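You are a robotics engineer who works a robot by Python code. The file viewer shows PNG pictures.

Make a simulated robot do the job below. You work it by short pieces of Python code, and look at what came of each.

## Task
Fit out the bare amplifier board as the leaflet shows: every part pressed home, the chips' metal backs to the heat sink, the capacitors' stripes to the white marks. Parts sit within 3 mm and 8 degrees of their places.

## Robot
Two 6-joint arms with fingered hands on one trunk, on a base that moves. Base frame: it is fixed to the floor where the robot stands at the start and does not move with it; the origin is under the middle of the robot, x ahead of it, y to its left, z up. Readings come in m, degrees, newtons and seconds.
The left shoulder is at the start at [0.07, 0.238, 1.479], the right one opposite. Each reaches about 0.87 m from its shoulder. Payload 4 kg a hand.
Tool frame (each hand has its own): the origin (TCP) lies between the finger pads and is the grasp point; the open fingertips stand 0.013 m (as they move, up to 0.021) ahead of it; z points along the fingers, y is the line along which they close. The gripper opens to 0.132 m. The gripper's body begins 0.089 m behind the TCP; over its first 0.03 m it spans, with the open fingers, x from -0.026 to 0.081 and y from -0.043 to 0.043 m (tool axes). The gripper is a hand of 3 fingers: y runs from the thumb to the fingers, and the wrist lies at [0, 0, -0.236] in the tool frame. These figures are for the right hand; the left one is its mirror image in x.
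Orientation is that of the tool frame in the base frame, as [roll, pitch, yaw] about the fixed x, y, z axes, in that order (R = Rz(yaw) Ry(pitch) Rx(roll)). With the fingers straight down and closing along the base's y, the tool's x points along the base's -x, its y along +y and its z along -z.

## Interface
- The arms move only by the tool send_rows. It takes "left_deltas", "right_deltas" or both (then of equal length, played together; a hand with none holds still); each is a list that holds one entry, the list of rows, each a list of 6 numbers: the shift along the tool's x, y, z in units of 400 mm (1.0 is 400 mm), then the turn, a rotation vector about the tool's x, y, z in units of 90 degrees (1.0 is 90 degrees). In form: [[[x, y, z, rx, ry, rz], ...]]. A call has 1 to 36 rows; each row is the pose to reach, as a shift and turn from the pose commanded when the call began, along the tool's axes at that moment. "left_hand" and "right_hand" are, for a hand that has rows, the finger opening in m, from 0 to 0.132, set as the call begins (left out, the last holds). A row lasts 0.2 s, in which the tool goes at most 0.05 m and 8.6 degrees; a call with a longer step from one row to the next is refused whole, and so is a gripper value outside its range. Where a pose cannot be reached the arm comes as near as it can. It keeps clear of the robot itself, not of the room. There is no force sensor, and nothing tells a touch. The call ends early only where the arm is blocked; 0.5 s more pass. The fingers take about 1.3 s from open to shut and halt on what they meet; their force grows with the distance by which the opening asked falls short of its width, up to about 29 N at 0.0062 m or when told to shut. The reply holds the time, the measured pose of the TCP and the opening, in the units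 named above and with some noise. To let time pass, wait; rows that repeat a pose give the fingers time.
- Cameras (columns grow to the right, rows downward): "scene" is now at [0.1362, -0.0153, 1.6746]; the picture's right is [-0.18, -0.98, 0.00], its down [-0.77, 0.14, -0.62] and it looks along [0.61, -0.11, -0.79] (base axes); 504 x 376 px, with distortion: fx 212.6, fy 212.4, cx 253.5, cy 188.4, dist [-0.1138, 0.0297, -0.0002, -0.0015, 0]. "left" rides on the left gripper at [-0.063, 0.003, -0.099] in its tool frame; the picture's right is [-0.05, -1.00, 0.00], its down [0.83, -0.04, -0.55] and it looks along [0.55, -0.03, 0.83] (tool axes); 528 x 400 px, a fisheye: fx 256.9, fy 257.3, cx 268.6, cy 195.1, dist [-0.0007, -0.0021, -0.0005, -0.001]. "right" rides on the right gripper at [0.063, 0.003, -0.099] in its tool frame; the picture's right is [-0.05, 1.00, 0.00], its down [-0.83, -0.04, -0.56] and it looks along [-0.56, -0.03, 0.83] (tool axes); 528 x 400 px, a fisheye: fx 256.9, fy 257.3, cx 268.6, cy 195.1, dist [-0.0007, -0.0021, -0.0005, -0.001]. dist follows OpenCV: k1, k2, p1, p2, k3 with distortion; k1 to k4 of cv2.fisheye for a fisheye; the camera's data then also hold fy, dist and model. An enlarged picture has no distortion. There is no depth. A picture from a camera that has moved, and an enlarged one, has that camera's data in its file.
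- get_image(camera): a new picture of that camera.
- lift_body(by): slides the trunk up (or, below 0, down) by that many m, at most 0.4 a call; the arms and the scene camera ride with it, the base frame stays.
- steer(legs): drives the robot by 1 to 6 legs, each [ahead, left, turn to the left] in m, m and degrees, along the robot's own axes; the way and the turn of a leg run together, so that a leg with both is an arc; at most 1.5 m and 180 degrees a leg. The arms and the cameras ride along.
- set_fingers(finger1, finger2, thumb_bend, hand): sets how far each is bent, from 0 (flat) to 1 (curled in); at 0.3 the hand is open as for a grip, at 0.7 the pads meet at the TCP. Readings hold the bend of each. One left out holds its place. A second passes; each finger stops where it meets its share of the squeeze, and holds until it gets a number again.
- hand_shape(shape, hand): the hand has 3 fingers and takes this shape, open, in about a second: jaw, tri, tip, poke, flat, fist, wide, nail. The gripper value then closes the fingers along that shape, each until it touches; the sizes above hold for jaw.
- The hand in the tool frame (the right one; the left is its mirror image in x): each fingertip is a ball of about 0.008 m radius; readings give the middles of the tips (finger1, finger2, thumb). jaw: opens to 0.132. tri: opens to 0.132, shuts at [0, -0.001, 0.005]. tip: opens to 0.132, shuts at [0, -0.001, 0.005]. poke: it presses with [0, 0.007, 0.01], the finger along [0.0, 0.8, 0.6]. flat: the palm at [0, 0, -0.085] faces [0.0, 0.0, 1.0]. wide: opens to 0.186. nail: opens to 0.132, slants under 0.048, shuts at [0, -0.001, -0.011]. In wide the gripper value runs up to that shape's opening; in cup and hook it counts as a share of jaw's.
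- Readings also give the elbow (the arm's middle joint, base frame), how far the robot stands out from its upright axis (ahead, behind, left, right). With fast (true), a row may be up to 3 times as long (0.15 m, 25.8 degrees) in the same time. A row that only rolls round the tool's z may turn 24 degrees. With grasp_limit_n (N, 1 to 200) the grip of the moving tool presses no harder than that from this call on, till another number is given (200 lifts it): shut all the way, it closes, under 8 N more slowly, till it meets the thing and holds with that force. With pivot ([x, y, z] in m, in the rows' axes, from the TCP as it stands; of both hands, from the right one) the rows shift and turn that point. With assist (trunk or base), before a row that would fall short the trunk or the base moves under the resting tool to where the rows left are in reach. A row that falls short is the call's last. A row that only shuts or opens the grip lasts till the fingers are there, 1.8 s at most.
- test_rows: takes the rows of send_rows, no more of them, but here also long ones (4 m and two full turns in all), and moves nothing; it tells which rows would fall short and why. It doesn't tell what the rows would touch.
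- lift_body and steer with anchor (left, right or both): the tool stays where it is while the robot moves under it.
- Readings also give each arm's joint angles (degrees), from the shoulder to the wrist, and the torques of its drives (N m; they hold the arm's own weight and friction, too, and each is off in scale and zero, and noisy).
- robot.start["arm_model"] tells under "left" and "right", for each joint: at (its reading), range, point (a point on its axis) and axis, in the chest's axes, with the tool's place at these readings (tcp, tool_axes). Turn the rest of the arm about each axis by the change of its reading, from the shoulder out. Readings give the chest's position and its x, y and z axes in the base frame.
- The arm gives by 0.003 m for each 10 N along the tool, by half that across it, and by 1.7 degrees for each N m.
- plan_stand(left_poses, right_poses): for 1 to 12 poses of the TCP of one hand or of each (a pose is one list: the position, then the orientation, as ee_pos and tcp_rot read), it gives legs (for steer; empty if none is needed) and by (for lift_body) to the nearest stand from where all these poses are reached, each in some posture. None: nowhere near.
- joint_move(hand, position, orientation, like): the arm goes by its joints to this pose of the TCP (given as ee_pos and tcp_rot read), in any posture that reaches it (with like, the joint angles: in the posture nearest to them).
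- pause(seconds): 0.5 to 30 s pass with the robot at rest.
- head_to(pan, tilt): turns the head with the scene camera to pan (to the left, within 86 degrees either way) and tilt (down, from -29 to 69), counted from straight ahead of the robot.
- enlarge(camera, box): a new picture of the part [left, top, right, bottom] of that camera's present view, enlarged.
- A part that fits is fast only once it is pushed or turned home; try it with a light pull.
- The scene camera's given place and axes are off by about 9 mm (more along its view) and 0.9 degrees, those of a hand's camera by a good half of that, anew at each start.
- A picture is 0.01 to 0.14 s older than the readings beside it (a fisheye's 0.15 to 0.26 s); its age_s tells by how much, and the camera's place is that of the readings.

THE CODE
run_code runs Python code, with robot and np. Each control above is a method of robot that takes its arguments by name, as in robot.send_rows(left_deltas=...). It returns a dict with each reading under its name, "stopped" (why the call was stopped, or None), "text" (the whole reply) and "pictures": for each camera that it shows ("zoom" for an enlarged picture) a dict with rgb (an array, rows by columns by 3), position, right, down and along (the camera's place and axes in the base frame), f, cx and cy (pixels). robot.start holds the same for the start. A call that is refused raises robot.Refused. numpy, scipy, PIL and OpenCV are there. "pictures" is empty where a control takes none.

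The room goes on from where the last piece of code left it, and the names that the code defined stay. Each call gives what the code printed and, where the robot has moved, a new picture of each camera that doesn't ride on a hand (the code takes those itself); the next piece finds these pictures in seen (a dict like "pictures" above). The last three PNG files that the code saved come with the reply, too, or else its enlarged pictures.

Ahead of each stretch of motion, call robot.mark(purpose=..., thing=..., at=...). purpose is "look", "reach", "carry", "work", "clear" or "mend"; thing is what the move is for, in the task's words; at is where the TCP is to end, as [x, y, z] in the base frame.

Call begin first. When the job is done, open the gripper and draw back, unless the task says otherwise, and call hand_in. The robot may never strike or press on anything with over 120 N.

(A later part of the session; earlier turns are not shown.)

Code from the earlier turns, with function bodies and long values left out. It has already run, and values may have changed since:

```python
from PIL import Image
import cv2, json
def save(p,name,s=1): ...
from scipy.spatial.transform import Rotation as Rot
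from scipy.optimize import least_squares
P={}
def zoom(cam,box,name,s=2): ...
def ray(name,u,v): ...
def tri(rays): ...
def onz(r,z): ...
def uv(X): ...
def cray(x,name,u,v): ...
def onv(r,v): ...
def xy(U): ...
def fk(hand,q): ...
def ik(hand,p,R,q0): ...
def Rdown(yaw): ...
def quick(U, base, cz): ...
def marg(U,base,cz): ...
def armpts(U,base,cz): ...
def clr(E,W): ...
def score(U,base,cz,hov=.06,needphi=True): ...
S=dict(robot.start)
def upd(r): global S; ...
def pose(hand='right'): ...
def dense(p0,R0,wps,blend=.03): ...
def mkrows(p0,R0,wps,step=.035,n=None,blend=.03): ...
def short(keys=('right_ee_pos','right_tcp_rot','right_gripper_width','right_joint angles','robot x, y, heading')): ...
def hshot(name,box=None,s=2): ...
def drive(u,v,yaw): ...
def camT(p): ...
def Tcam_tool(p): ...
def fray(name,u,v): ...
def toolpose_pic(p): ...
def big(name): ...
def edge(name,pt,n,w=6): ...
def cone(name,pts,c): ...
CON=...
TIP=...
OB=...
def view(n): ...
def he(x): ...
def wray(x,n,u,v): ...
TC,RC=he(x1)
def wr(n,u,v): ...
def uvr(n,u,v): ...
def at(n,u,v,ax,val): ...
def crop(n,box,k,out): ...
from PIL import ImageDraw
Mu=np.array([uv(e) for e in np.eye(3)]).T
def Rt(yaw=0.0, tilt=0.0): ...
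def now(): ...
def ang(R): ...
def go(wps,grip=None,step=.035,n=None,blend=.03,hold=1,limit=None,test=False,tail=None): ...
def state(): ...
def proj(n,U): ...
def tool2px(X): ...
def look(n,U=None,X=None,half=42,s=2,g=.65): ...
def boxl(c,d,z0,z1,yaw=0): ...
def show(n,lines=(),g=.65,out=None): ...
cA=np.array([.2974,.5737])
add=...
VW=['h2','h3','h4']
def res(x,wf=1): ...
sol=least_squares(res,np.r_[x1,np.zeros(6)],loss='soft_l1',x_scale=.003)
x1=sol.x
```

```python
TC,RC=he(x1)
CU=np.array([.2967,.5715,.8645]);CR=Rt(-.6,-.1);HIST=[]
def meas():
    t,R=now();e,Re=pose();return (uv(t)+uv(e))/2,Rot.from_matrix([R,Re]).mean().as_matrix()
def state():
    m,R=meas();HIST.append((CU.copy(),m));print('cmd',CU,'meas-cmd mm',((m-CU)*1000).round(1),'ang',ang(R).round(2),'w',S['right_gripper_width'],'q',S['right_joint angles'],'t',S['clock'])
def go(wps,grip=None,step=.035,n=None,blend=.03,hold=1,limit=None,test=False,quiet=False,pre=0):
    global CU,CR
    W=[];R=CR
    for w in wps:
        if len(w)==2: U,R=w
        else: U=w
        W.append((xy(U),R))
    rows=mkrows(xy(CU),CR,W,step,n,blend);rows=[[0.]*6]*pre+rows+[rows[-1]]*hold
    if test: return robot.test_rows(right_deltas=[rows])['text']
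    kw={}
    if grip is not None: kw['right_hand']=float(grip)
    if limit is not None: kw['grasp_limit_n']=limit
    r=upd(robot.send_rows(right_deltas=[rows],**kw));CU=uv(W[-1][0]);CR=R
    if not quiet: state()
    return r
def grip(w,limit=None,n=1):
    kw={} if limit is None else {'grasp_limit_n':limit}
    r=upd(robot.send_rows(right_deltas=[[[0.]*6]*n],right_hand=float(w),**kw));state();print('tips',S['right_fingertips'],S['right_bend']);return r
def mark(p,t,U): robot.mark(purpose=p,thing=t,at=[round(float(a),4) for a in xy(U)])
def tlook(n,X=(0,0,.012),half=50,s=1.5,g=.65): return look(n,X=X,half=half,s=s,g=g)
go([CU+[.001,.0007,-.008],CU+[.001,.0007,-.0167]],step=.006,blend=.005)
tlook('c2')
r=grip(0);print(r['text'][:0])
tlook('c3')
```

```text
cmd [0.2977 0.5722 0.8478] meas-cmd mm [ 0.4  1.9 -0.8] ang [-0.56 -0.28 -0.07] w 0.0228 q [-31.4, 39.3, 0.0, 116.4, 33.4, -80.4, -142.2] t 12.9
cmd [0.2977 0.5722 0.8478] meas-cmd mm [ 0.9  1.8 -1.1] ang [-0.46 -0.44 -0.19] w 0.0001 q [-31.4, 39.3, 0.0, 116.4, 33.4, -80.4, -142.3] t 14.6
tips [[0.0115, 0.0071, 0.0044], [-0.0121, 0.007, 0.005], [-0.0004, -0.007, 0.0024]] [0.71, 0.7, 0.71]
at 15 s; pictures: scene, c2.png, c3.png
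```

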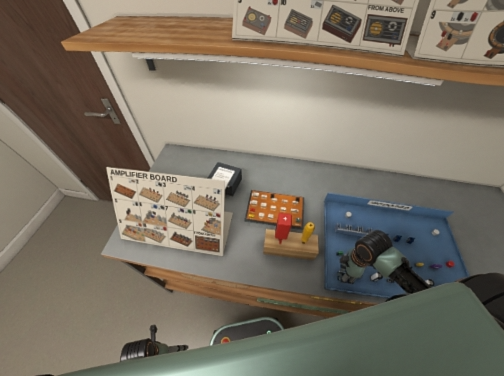

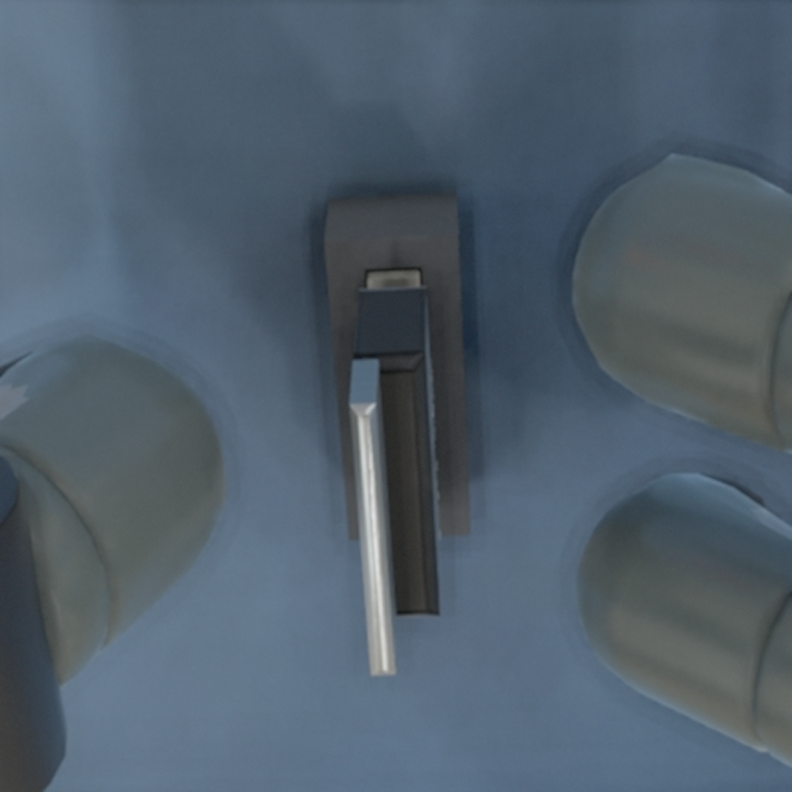

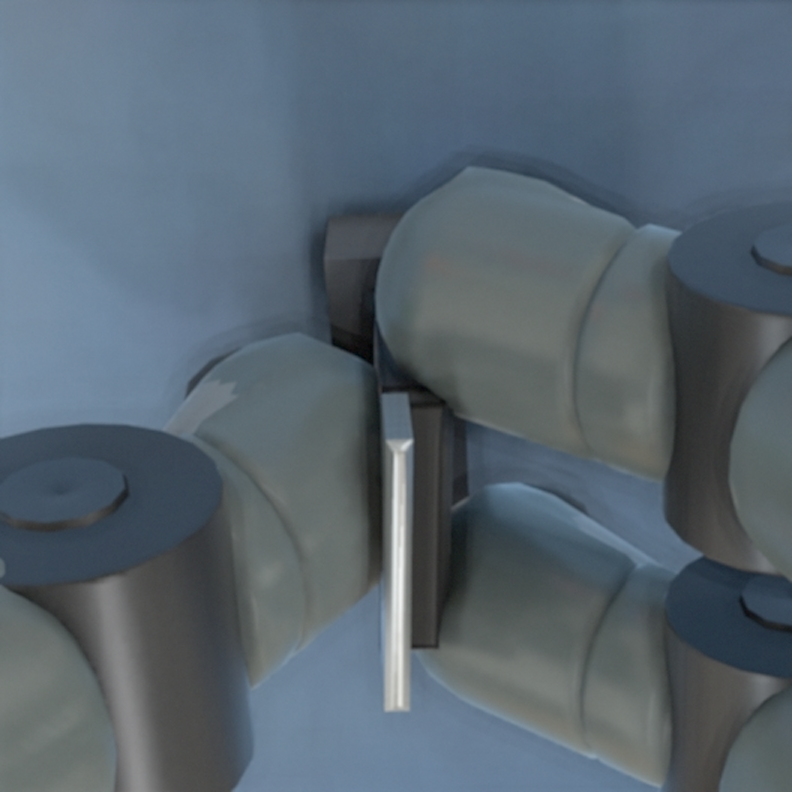

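```python
def tat(n,u,v,ax,val):
    d=RC@fray(n,u,v);i='xyz'.index(ax);return TC+d*(val-TC[i])/d[i]
def len_solve(n,a,b,L):
    # horizontal edge of known length: find its depth in the tool frame
    A=tat(n,*a,'z',0);B=tat(n,*b,'z',0);z=TC[2]+(0-TC[2])*L/np.linalg.norm(A-B);A=tat(n,*a,'z',z);B=tat(n,*b,'z',z)
    return (A+B)/2,np.degrees(np.arctan2((A-B)[1],(A-B)[0]))
for n,a,b in(('c1',(487,437),(513,774)),('c2',(363,404),(383,675)),('c3',(399,440),(397,711))):
    print(n,len_solve(n,a,b,.02),[(tat(n,*a,'z',z)+tat(n,*b,'z',z))/2 for z in ((.0107,) if n=='c1' else (-.006,-.007))])
for n,p in (('c2',(458,230)),('c2',(325,235)),('c3',(325,256))): print(n,tat(n,*p,'z',.016))
tlook('c4',X=(0,0,.006),half=60,s=2)
```

```text
c1 (array([ 0.    , -0.0028,  0.0122]), np.float64(-0.05333203281582392)) [array([ 0.0008, -0.0027,  0.0107])]
c2 (array([-0.0008, -0.0013, -0.0053]), np.float64(0.03759669553144539)) [array([-0.0004, -0.0013, -0.006 ]), array([ 0.0003, -0.0012, -0.007 ])]
c3 (array([-0.0021,  0.0002, -0.0077]), np.float64(3.607562604561269)) [array([-0.0031,  0.0001, -0.006 ]), array([-0.0025,  0.0002, -0.007 ])]
c2 [0.0113 0.0047 0.016 ]
c2 [ 0.0114 -0.0044  0.016 ]
c3 [ 0.0099 -0.0045  0.016 ]
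at 15 s; pictures: c4.png
```

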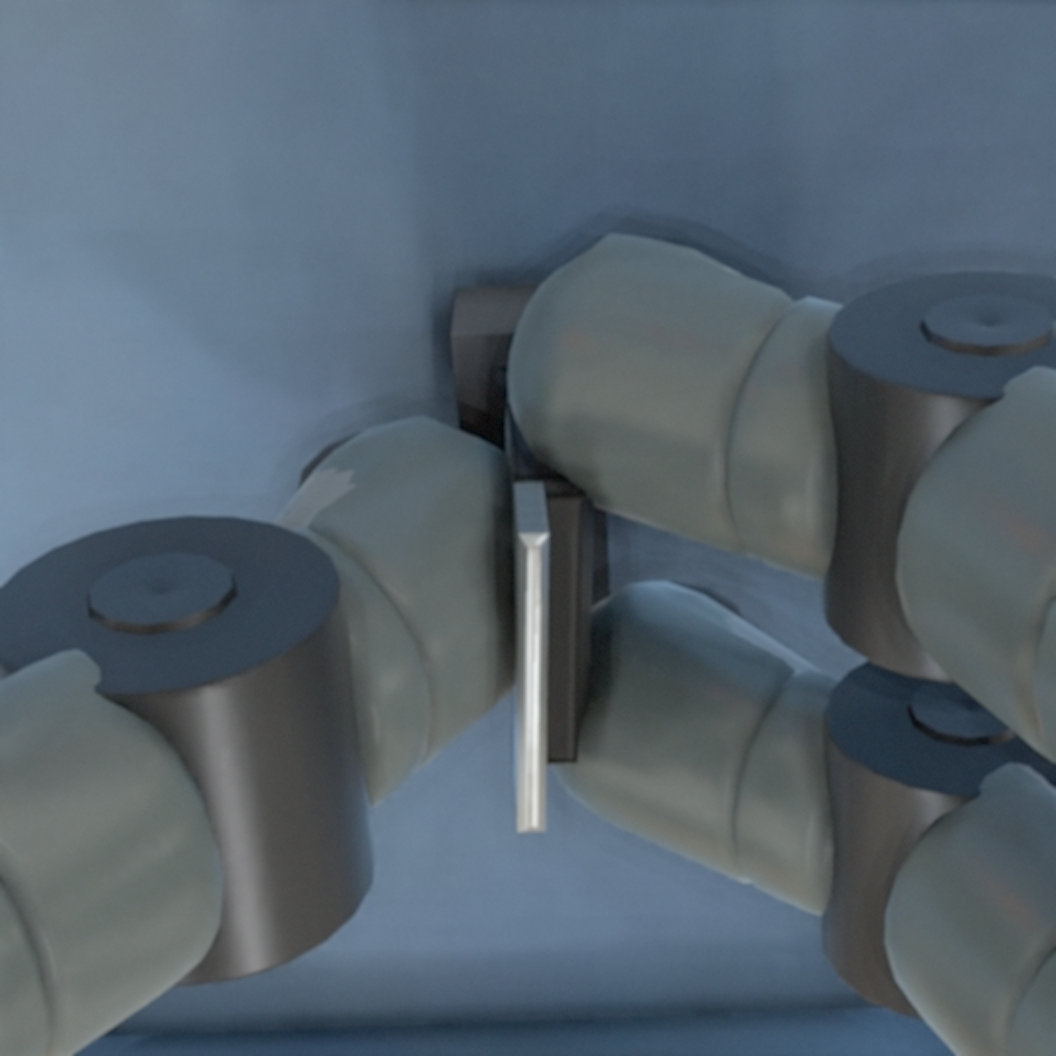

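```python
mark('mend','first chip',CU)
grip(.014,n=2);tlook('c5')
```

```text
cmd [0.2977 0.5722 0.8478] meas-cmd mm [ 0.4  1.9 -0.7] ang [-0.56 -0.32 -0.12] w 0.013 q [-31.4, 39.3, 0.0, 116.4, 33.4, -80.4, -142.1] t 16.0
tips [[0.0121, 0.0152, 0.0058], [-0.0125, 0.0149, 0.0065], [-0.0008, -0.0164, 0.0042]] [0.65, 0.66, 0.66]
at 16 s; pictures: scene, c5.png
```

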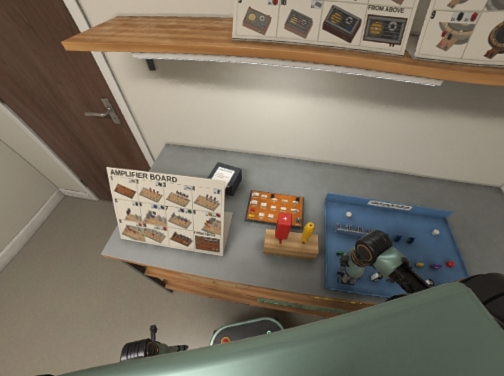

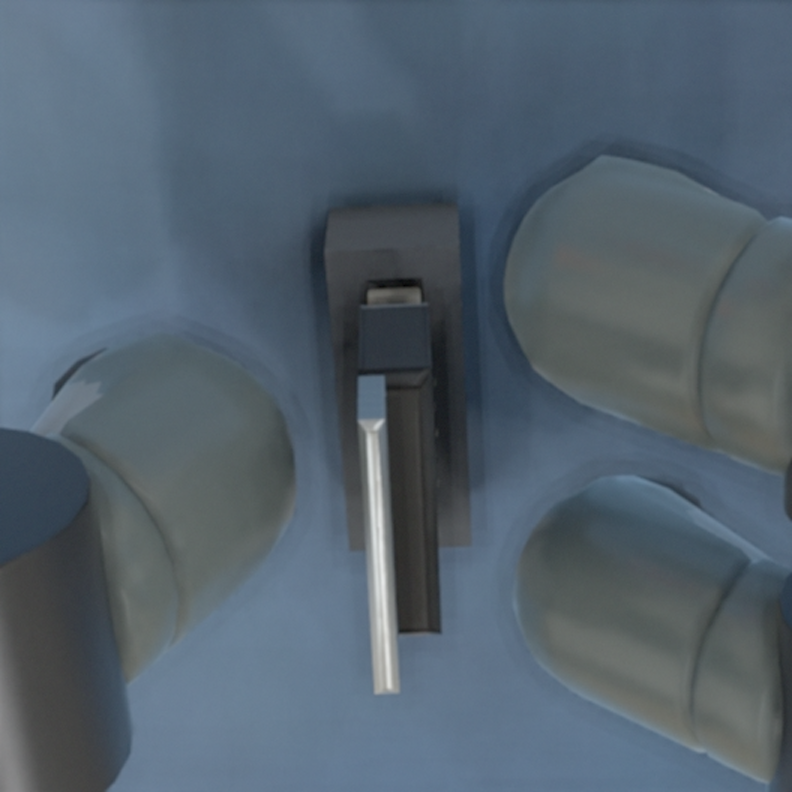

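```python
print(len_solve('c5',(372,421),(386,693),.02))
_hs=hshot
def hshot(name,box=None,s=2):
    p=_hs(name,box,s);p['CU']=CU.copy();p['CR']=CR.copy();return p
def rray(n,u,v):
    R=Mu@P[n]['CR'];return R@TC,R@RC@fray(n,u,v)
def rat(n,u,v,ax,val):
    o,d=rray(n,u,v);i='uvz'.index(ax);return o+d*(val-o[i])/d[i]
def rlen(n,a,b,L):
    o,_=rray(n,*a);A=rat(n,*a,'z',0);B=rat(n,*b,'z',0);z=o[2]-o[2]*L/np.linalg.norm(A-B);A=rat(n,*a,'z',z);B=rat(n,*b,'z',z)
    return (A+B)/2,round(float(np.degrees(np.arctan2((A-B)[1],(A-B)[0]))),2)
def rproj(n,U):
    p=P[n];R=Mu@p['CR'];X=(np.atleast_2d(U)-R@TC)@(R@RC);s=p['s']
    return np.c_[(X[:,0]/X[:,2]*p['f']+p['cx']+.5)*s-.5,(X[:,1]/X[:,2]*p['f']+p['cy']+.5)*s-.5]
proj=rproj
go([(CU+[-.0018,-.0004,.0005],Rt(-.6,-3))],n=3)
tlook('c6')
grip(.002,n=3);tlook('c7')
```

```text
(array([-0.0012, -0.0009, -0.0068]), np.float64(1.0487353647801552))
cmd [0.2959 0.5718 0.8483] meas-cmd mm [-0.7  1.2 -0.2] ang [-0.62 -3.04 -0.16] w 0.013 q [-29.1, 38.5, 0.0, 115.1, 35.0, -83.9, -143.5] t 16.9
cmd [0.2959 0.5718 0.8483] meas-cmd mm [-0.5  0.9 -0.5] ang [-0.62 -3.05 -0.17] w 0.0005 q [-29.1, 38.5, 0.0, 115.1, 35.0, -83.9, -143.5] t 18.3
tips [[0.0126, 0.0071, 0.0053], [-0.012, 0.0075, 0.0044], [-0.0001, -0.0081, 0.0036]] [0.7, 0.7, 0.7]
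at 18 s; pictures: scene, c6.png, c7.png
```

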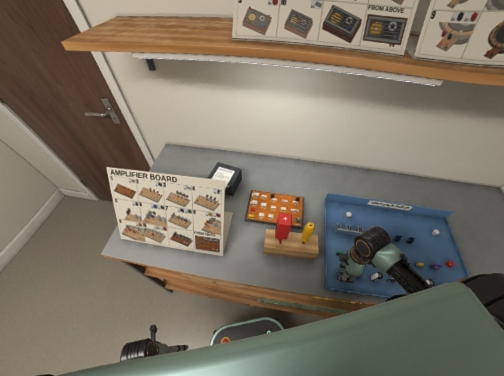

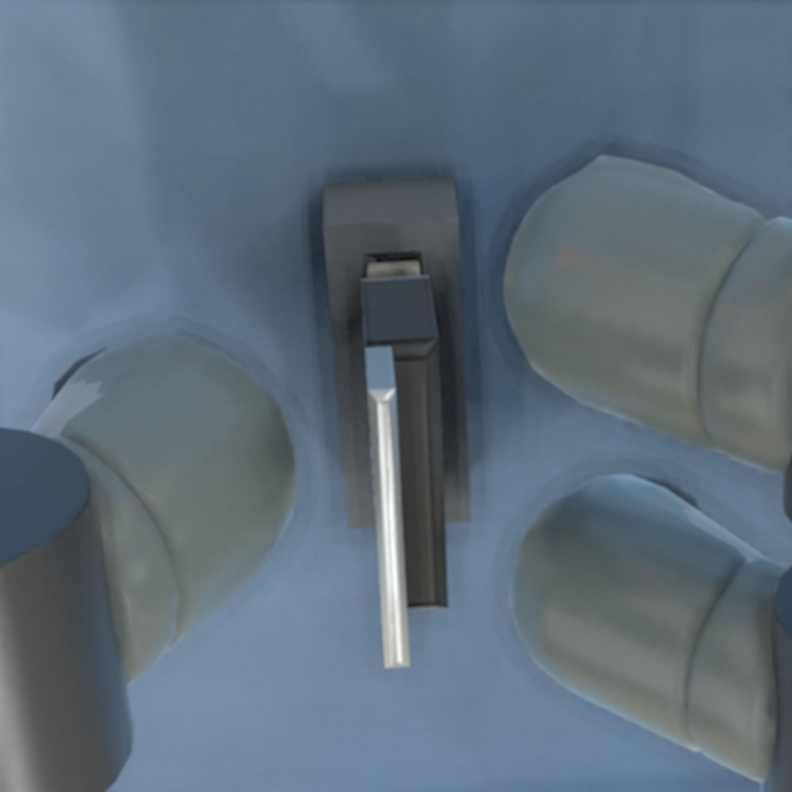

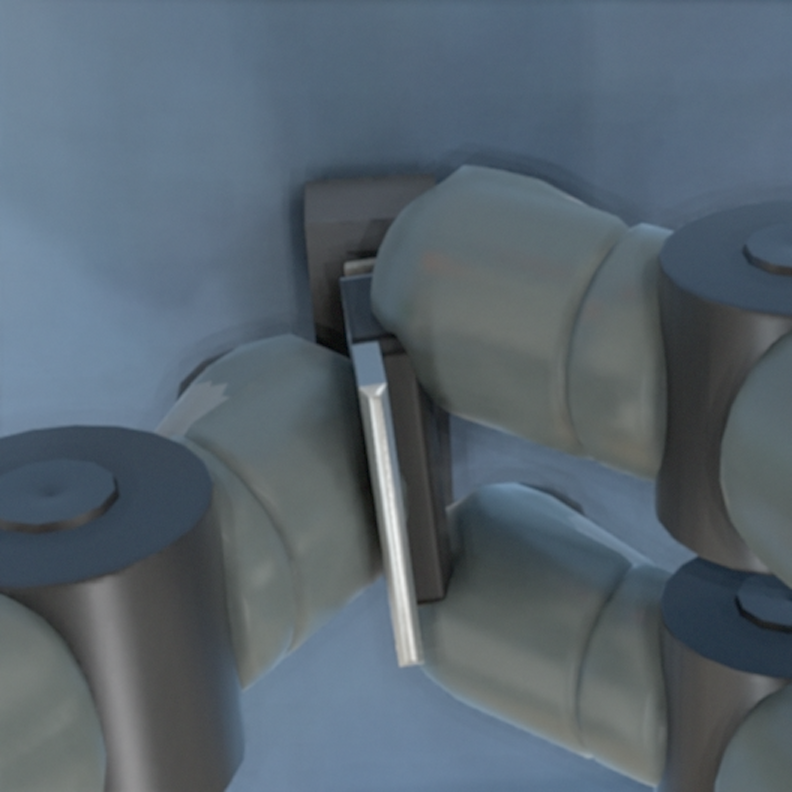

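```python
r=upd(robot.send_rows(right_deltas=[[[0.]*6]*4],grasp_limit_n=5));state();print(S['right_fingertips'],S['right_bend']);tlook('c8')
print(rlen('c6',(382,391),(397,666),.02),rlen('c7',(373,386),(411,664),.02))
```

```text
cmd [0.2959 0.5718 0.8483] meas-cmd mm [-0.3  1.1 -0.3] ang [-0.56 -3.03 -0.18] w 0.0 q [-29.1, 38.5, 0.0, 115.1, 35.0, -83.9, -143.5] t 19.6
[[0.0124, 0.0079, 0.0058], [-0.0125, 0.0085, 0.0056], [0.0006, -0.01, 0.004]] [0.7, 0.7, 0.7]
(array([0.0003, 0.0005, 0.0059]), -1.3) (array([0.0015, 0.0003, 0.0075]), 2.76)
at 20 s; pictures: scene, c8.png
```

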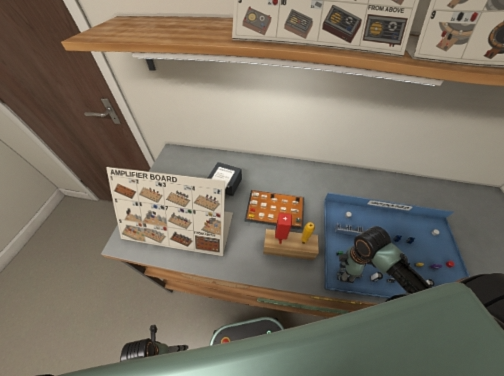

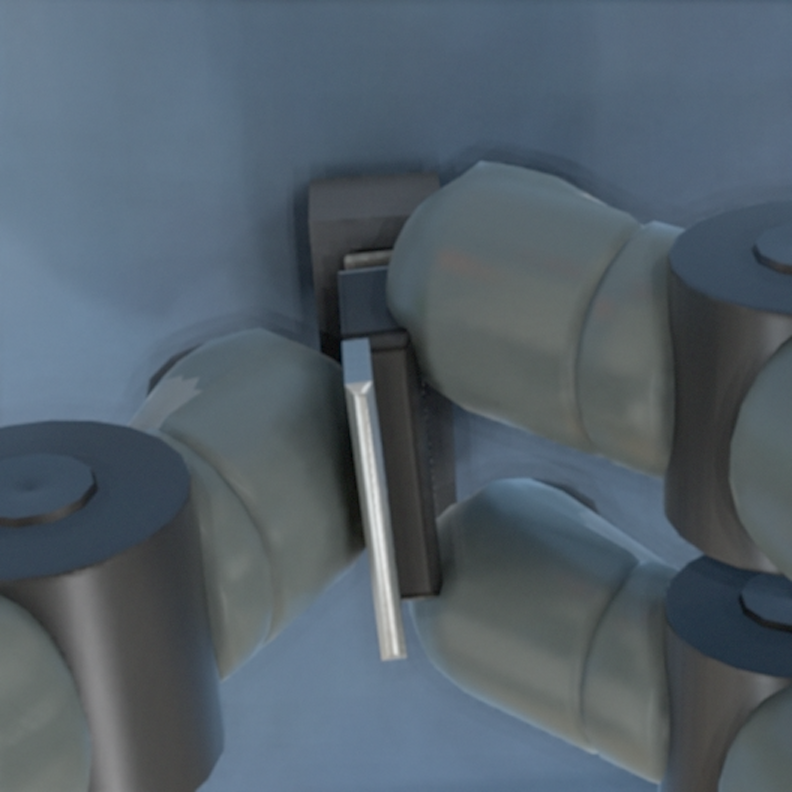

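```python
BOX=[((.036,.615,.8),(.09,.67,1.05)),((.127,.632,.8),(.163,.668,1.02)),((-.7,.66,.8),(-.14,.75,1.09))]
def basenow():
    b=S['robot x, y, heading'];return np.r_[uv([b[0],b[1],0])[:2],b[2]-15]
def check(wps,base=None,cz=None,start=None):
    base=basenow() if base is None else np.array(base);cz=S['chest position'][2] if cz is None else cz
    ps=[CU if start is None else np.array(start)]+[np.array(w[0] if len(w)==2 else w) for w in wps];Q=[];m=9;mh=9
    for a,b in zip(ps[:-1],ps[1:]):
        for t in np.linspace(0,1,10):
            U=a+(b-a)*t;o=armpts(U,base,cz)
            if o is None: print('unreachable',U);continue
            Q.append(o[0]);m=min(m,clr(o[1],o[2]))
            lo_h=U+[-.04,-.065,-.02];hi_h=U+[.085,.065,.2]
            for lo,hi in BOX: mh=min(mh,np.linalg.norm(np.maximum(0,np.maximum(np.array(lo)-hi_h,lo_h-np.array(hi)))))
    Q=np.array(Q);print('q1,q2,q4,q6,ez,phi min',Q.min(0).round(2),'max',Q.max(0).round(2),'forearm clr',round(m,3),'hand clr',round(mh,3))
W=[CU+[0,0,.03],[.296,.60,.91],[.25,.79,.925],[.13,.83,.925]]
check(W);check([[.024,.848,.89],[.024,.848,.858]],start=W[-1])
mark('carry','first chip',[.024,.848,.86])
go([CU+[0,0,.02]],step=.005,hold=0);tlook('c9',s=2,half=42)
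```

```text
q1,q2,q4,q6,ez,phi min [-33.15   8.88  71.39  75.5    1.12  16.44] max [ 29.4   53.72 122.16  97.92   1.21  42.66] forearm clr 0.078 hand clr 0.059
q1,q2,q4,q6,ez,phi min [29.4  -2.37 33.61 73.32  1.13 17.22] max [44.95  8.88 71.39 95.77  1.18 22.88] forearm clr 0.06 hand clr 0.095
cmd [0.2959 0.5718 0.8683] meas-cmd mm [ 0.2  1.3 -1.6] ang [-0.63 -2.96 -0.1 ] w 0.0005 q [-30.3, 42.6, 0.0, 118.5, 37.9, -84.4, -139.9] t 21.2
at 21 s; pictures: scene, c9.png
```

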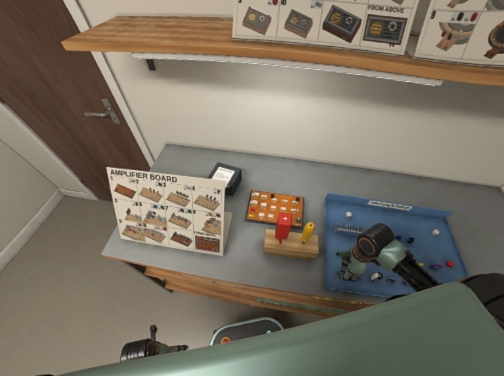

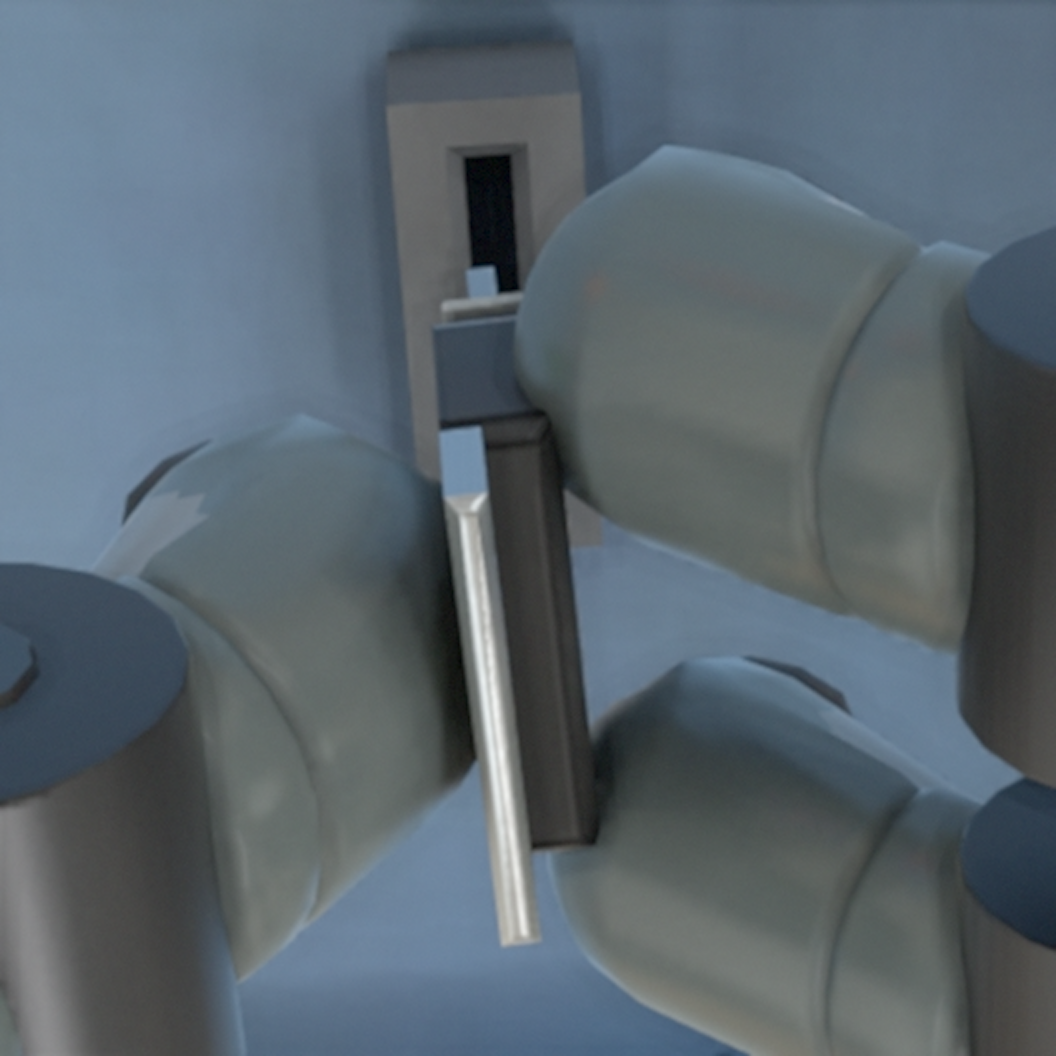

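```python
go([[.296,.60,.91],[.25,.79,.925],[.13,.83,.925]],blend=.06,hold=2)
hshot('b1');hshot('b1a',[130,70,330,270]);hshot('b1b',[260,70,440,250])
```

```text
cmd [0.13  0.83  0.925] meas-cmd mm [-1.6  1.3 -1.7] ang [-0.59 -2.92 -0.13] w 0.0006 q [31.1, 8.5, 0.0, 68.9, 8.1, -103.0, -161.7] t 24.9
at 25 s; pictures: scene, b1.png, b1a.png, b1b.png
```

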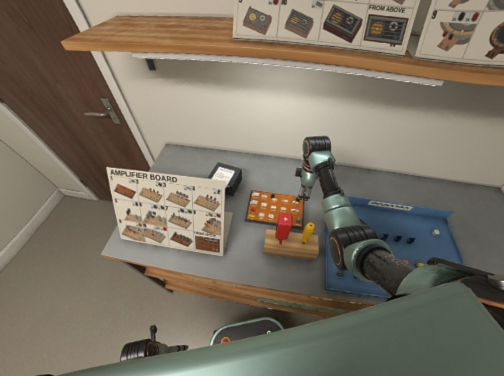

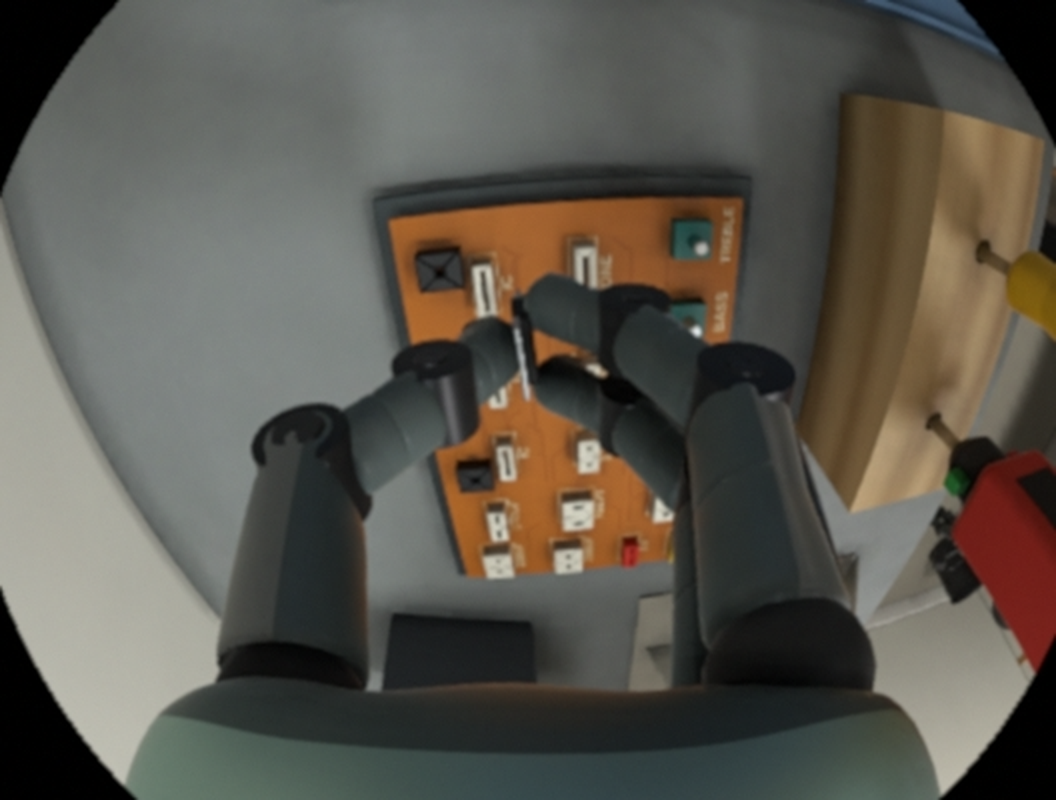

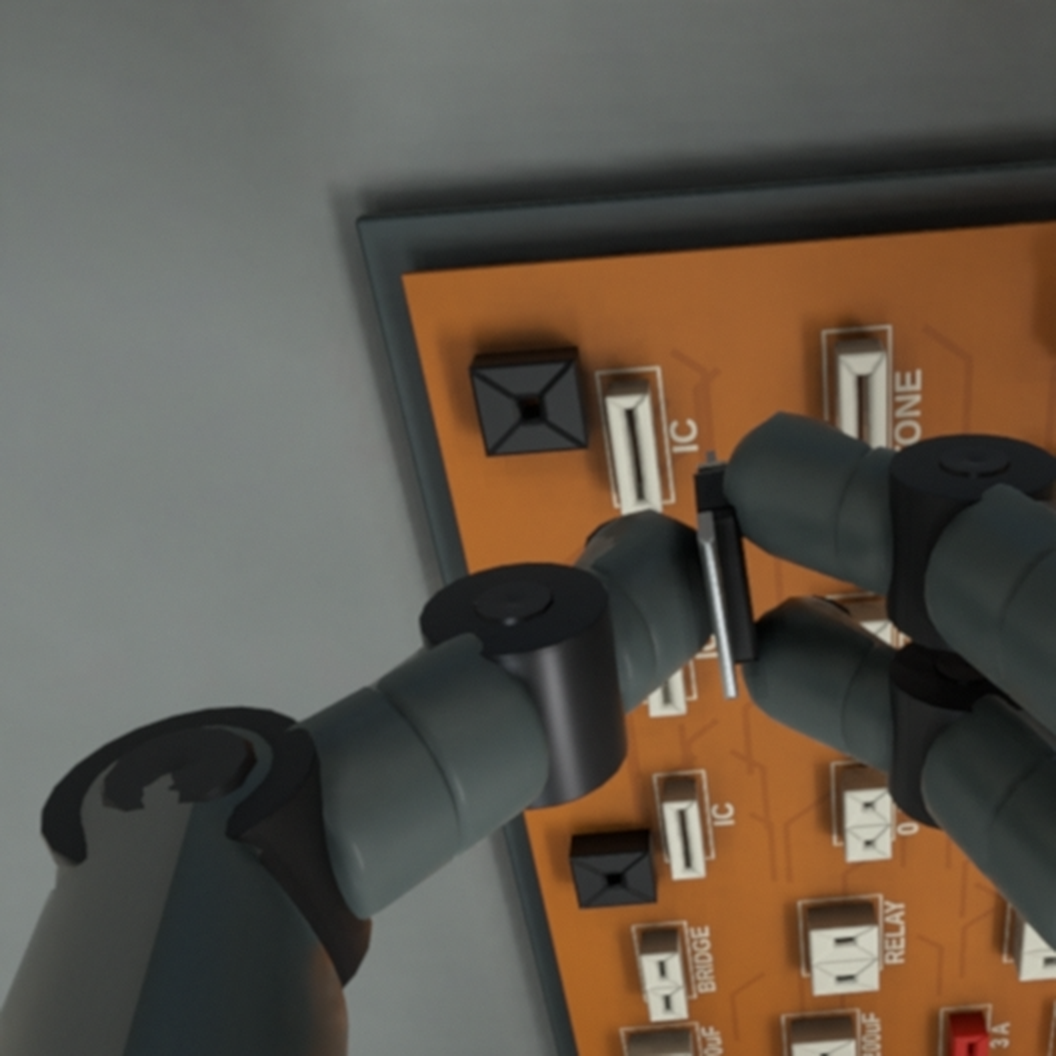

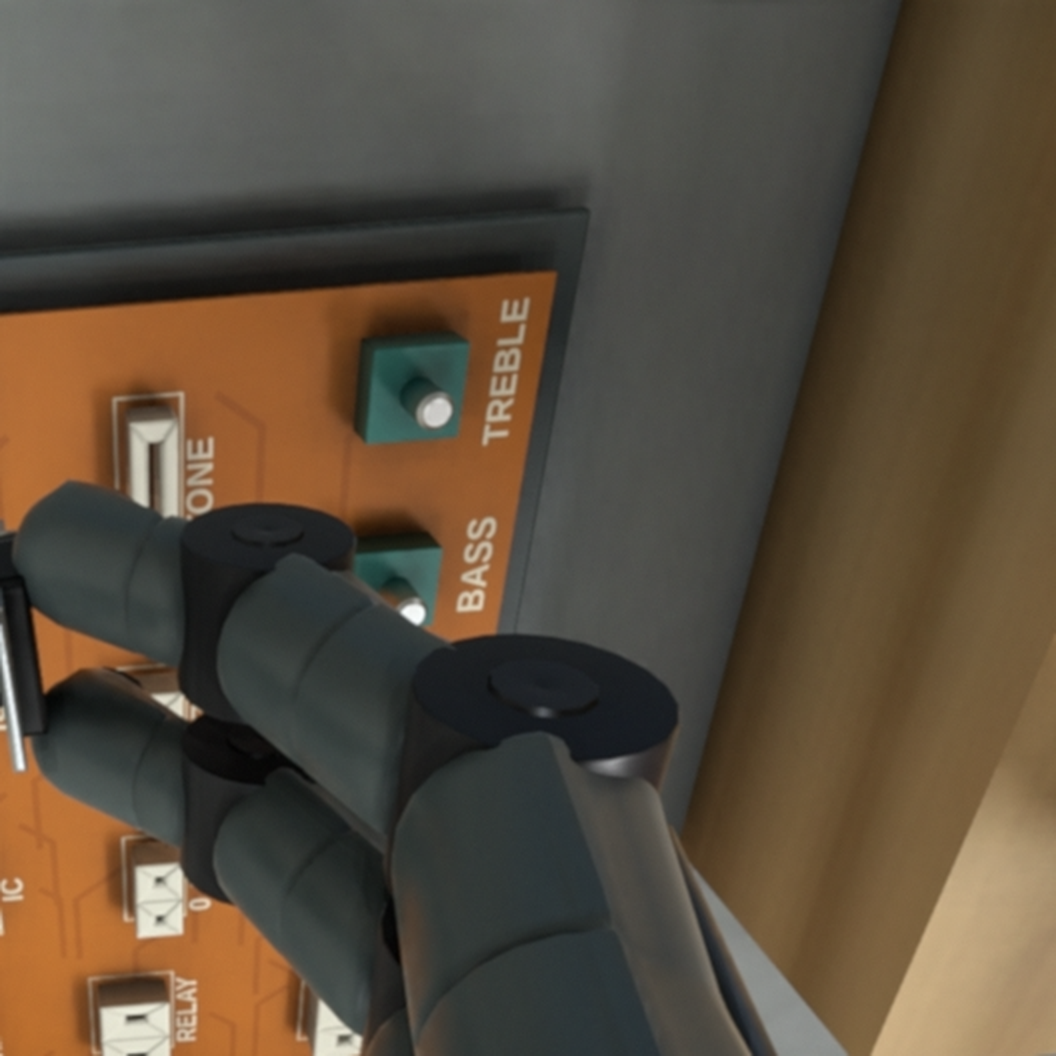

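```python
go([[.05,.847,.915],[.023,.848,.895]],blend=.03,step=.025,hold=2)
hshot('b2a',[160,0,380,220]);hshot('b2b',[170,110,370,310]);tlook('c10',s=2,half=42)
```

```text
cmd [0.023 0.848 0.895] meas-cmd mm [ 0.9  1.4 -1.3] ang [-0.59 -2.99 -0.23] w 0.0006 q [44.6, -2.4, 0.0, 41.4, -0.7, -88.8, -157.0] t 26.8
at 27 s; pictures: scene, b2a.png, b2b.png, c10.png
```

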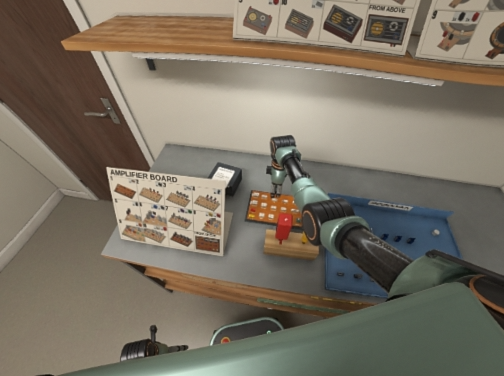

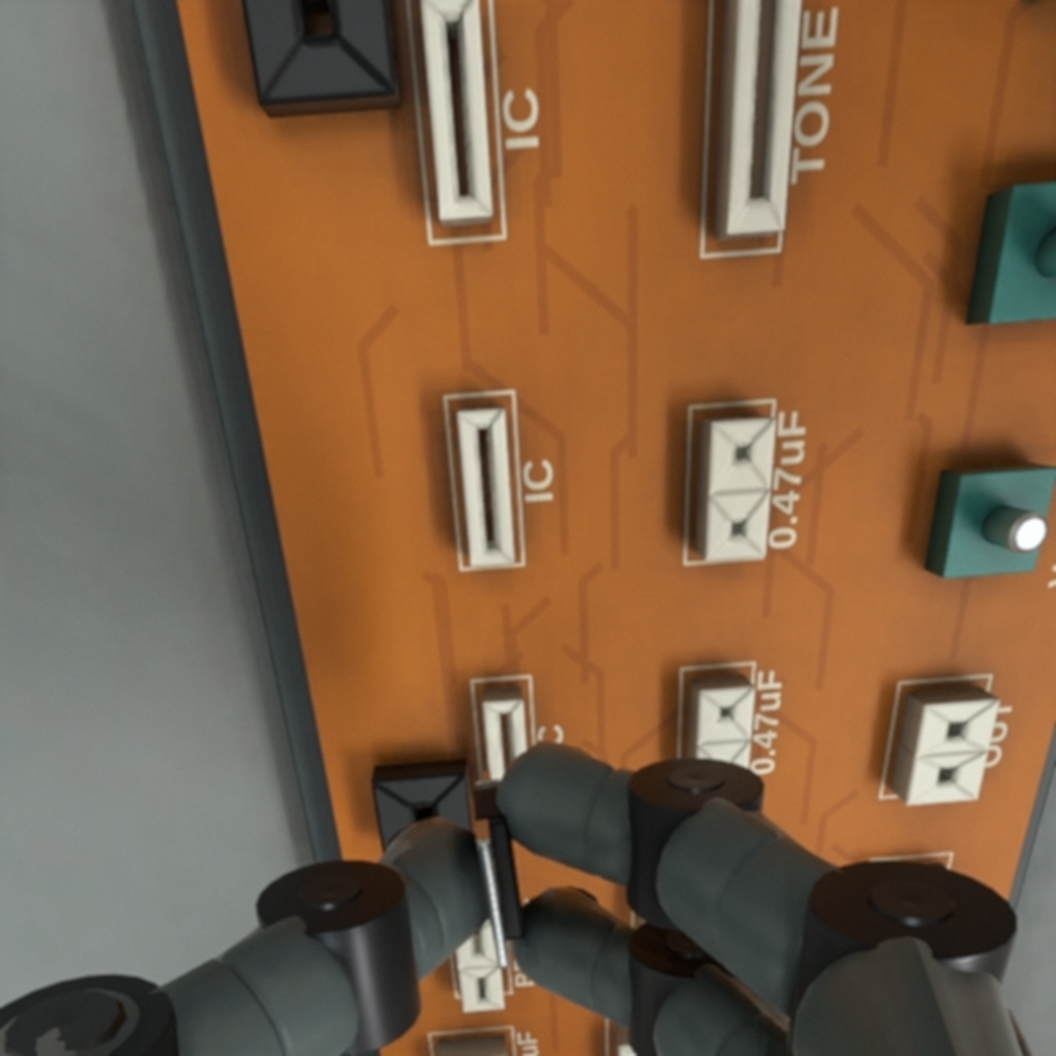

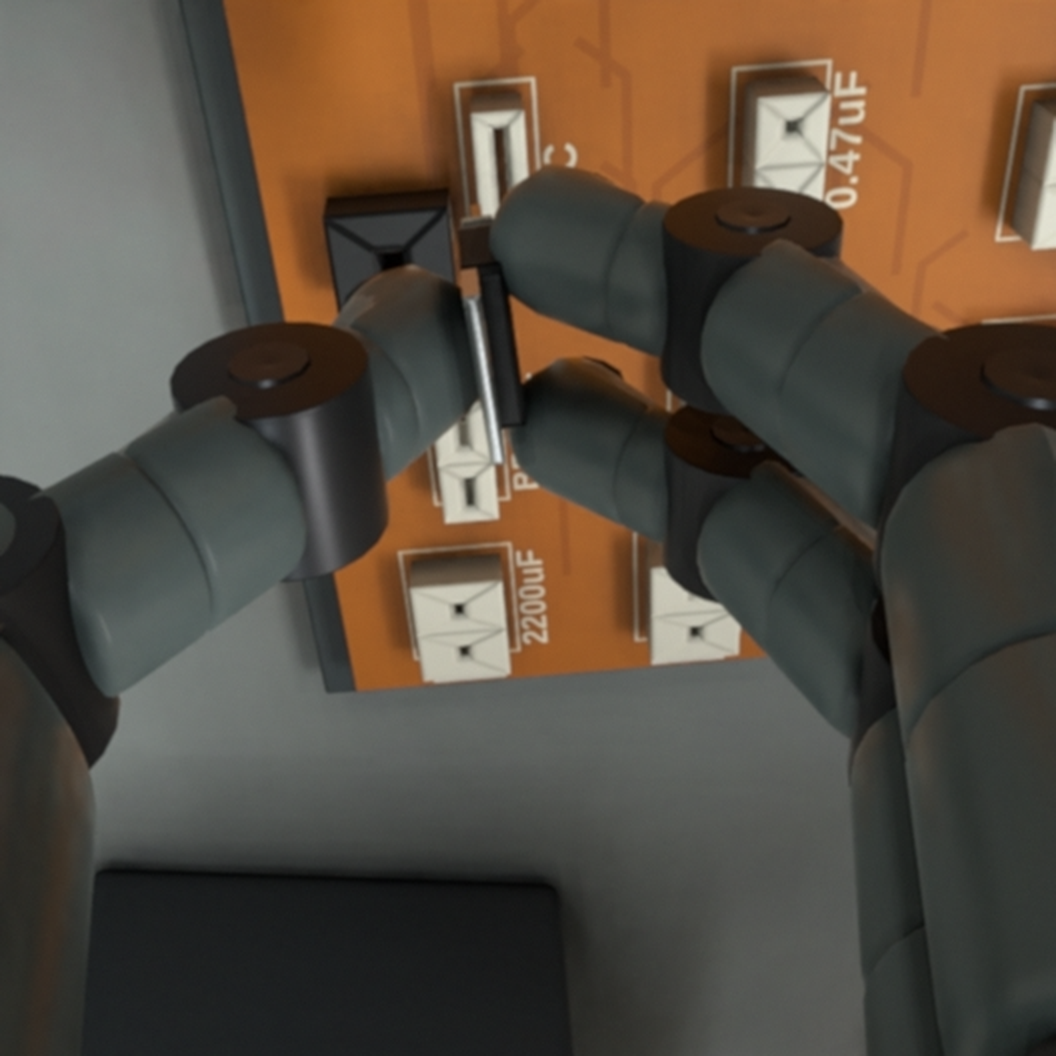

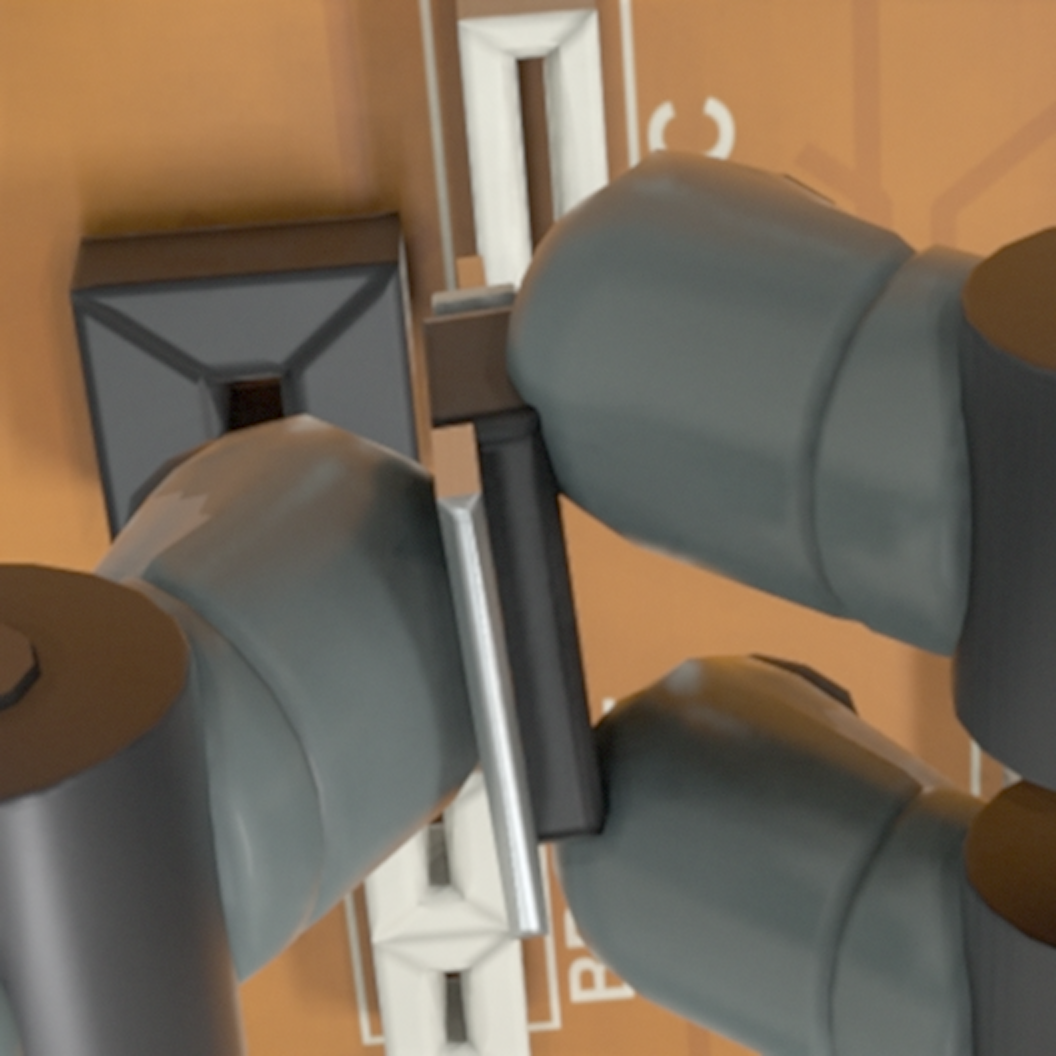

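```python
def cr(n,u,v):
    o,d=rray(n,u,v);return o+P[n]['CU'],d
OBB={'IC1oRB':[('b1a',653,774),('b2b',455,85)],'IC1oRF':[('b1a',705,770),('b2b',534,78)],'IC3oLF':[('b1a',674,502),('b2a',506,238)],'IC3oLB':[('b1a',613,507),('b2a',430,243)],
'F1oRB':[('b1a',831,766),('b2b',733,69)],'BRoLF':[('b1a',697,996),('b2b',509,498)],'C1oRB':[('b1a',622,1031),('b2b',400,552)],'C1oRF':[('b1a',694,1026),('b2b',510,543)],
'IC1RB':[('b1a',662,797),('b2b',470,114)],'IC1RF':[('b1a',698,794),('b2b',526,109)],'IC3LB':[('b1a',622,514),('b2a',439,221)],'IC3LF':[('b1a',661,511),('b2a',491,218)],
'H2LB':[('b1a',487,455),('b2a',259,103)],'H2LF':[('b1a',588,448),('b2a',397,94)],'H1RB':[('b1a',570,853),('b2b',324,218)],'H1RF':[('b1a',652,847),('b2b',449,209)],'F1R':[('b1a',868,806),('b2b',792,127)],'BRLB':[('b1a',652,1020),('b2b',446,523)],'BRLF':[('b1a',688,1017),('b2b',498,519)]}
for k,o in OBB.items(): print(k,*tri([cr(*a) for a in o]))
def ortho(n,z,box,res=.0002,off=(0,0,0)):
    us=np.arange(box[0],box[2],res);vs=np.arange(box[3],box[1],-res);G=np.stack(np.meshgrid(us,vs),-1).reshape(-1,2)
    px=rproj(n,np.c_[G,np.full(len(G),z)]-P[n]['CU']-np.array(off)).reshape(len(vs),len(us),2).astype(np.float32)
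    return cv2.remap(big(n),px[...,0],px[...,1],cv2.INTER_LINEAR)
a=np.vstack([ortho(n,.843,(-.085,.77,.155,.89),.00024) for n in('b1a','b2a')]);Image.fromarray(np.clip(a,0,255).astype(np.uint8)).save('a.png')
```

```text
IC1oRB [0.034  0.851  0.8315] [0.0001, 0.0001]
IC1oRF [0.0342 0.8393 0.8317] [0.0003, 0.0003]
IC3oLF [0.1007 0.8398 0.8322] [0.0001, 0.0001]
IC3oLB [0.1007 0.8515 0.8325] [0.0, 0.0]
F1oRB [0.034  0.8107 0.8335] [0.0001, 0.0001]
BRoLF [-0.0414  0.8476  0.8307] [0.0003, 0.0003]
C1oRB [-0.0496  0.8682  0.8334] [0.0003, 0.0003]
C1oRF [-0.0482  0.8485  0.835 ] [0.0002, 0.0002]
IC1RB [0.0312 0.8491 0.8365] [0.0001, 0.0001]
IC1RF [0.0314 0.841  0.8366] [0.0001, 0.0001]
IC3LB [0.1024 0.8495 0.8397] [0.0003, 0.0003]
IC3LF [0.1024 0.8421 0.8396] [0.0002, 0.0002]
H2LB [0.116  0.8723 0.8399] [0.0003, 0.0003]
H2LF [0.116  0.8539 0.8401] [0.0001, 0.0001]
H1RB [0.0174 0.8719 0.8372] [0.0003, 0.0003]
H1RF [0.0173 0.8531 0.8371] [0.0004, 0.0004]
F1R [0.027  0.8033 0.8401] [0.0001, 0.0001]
BRLB [-0.0396  0.859   0.839 ] [0.0002, 0.0002]
BRLF [-0.0399  0.8498  0.8387] [0.0003, 0.0003]
at 27 s; pictures: a.png
```

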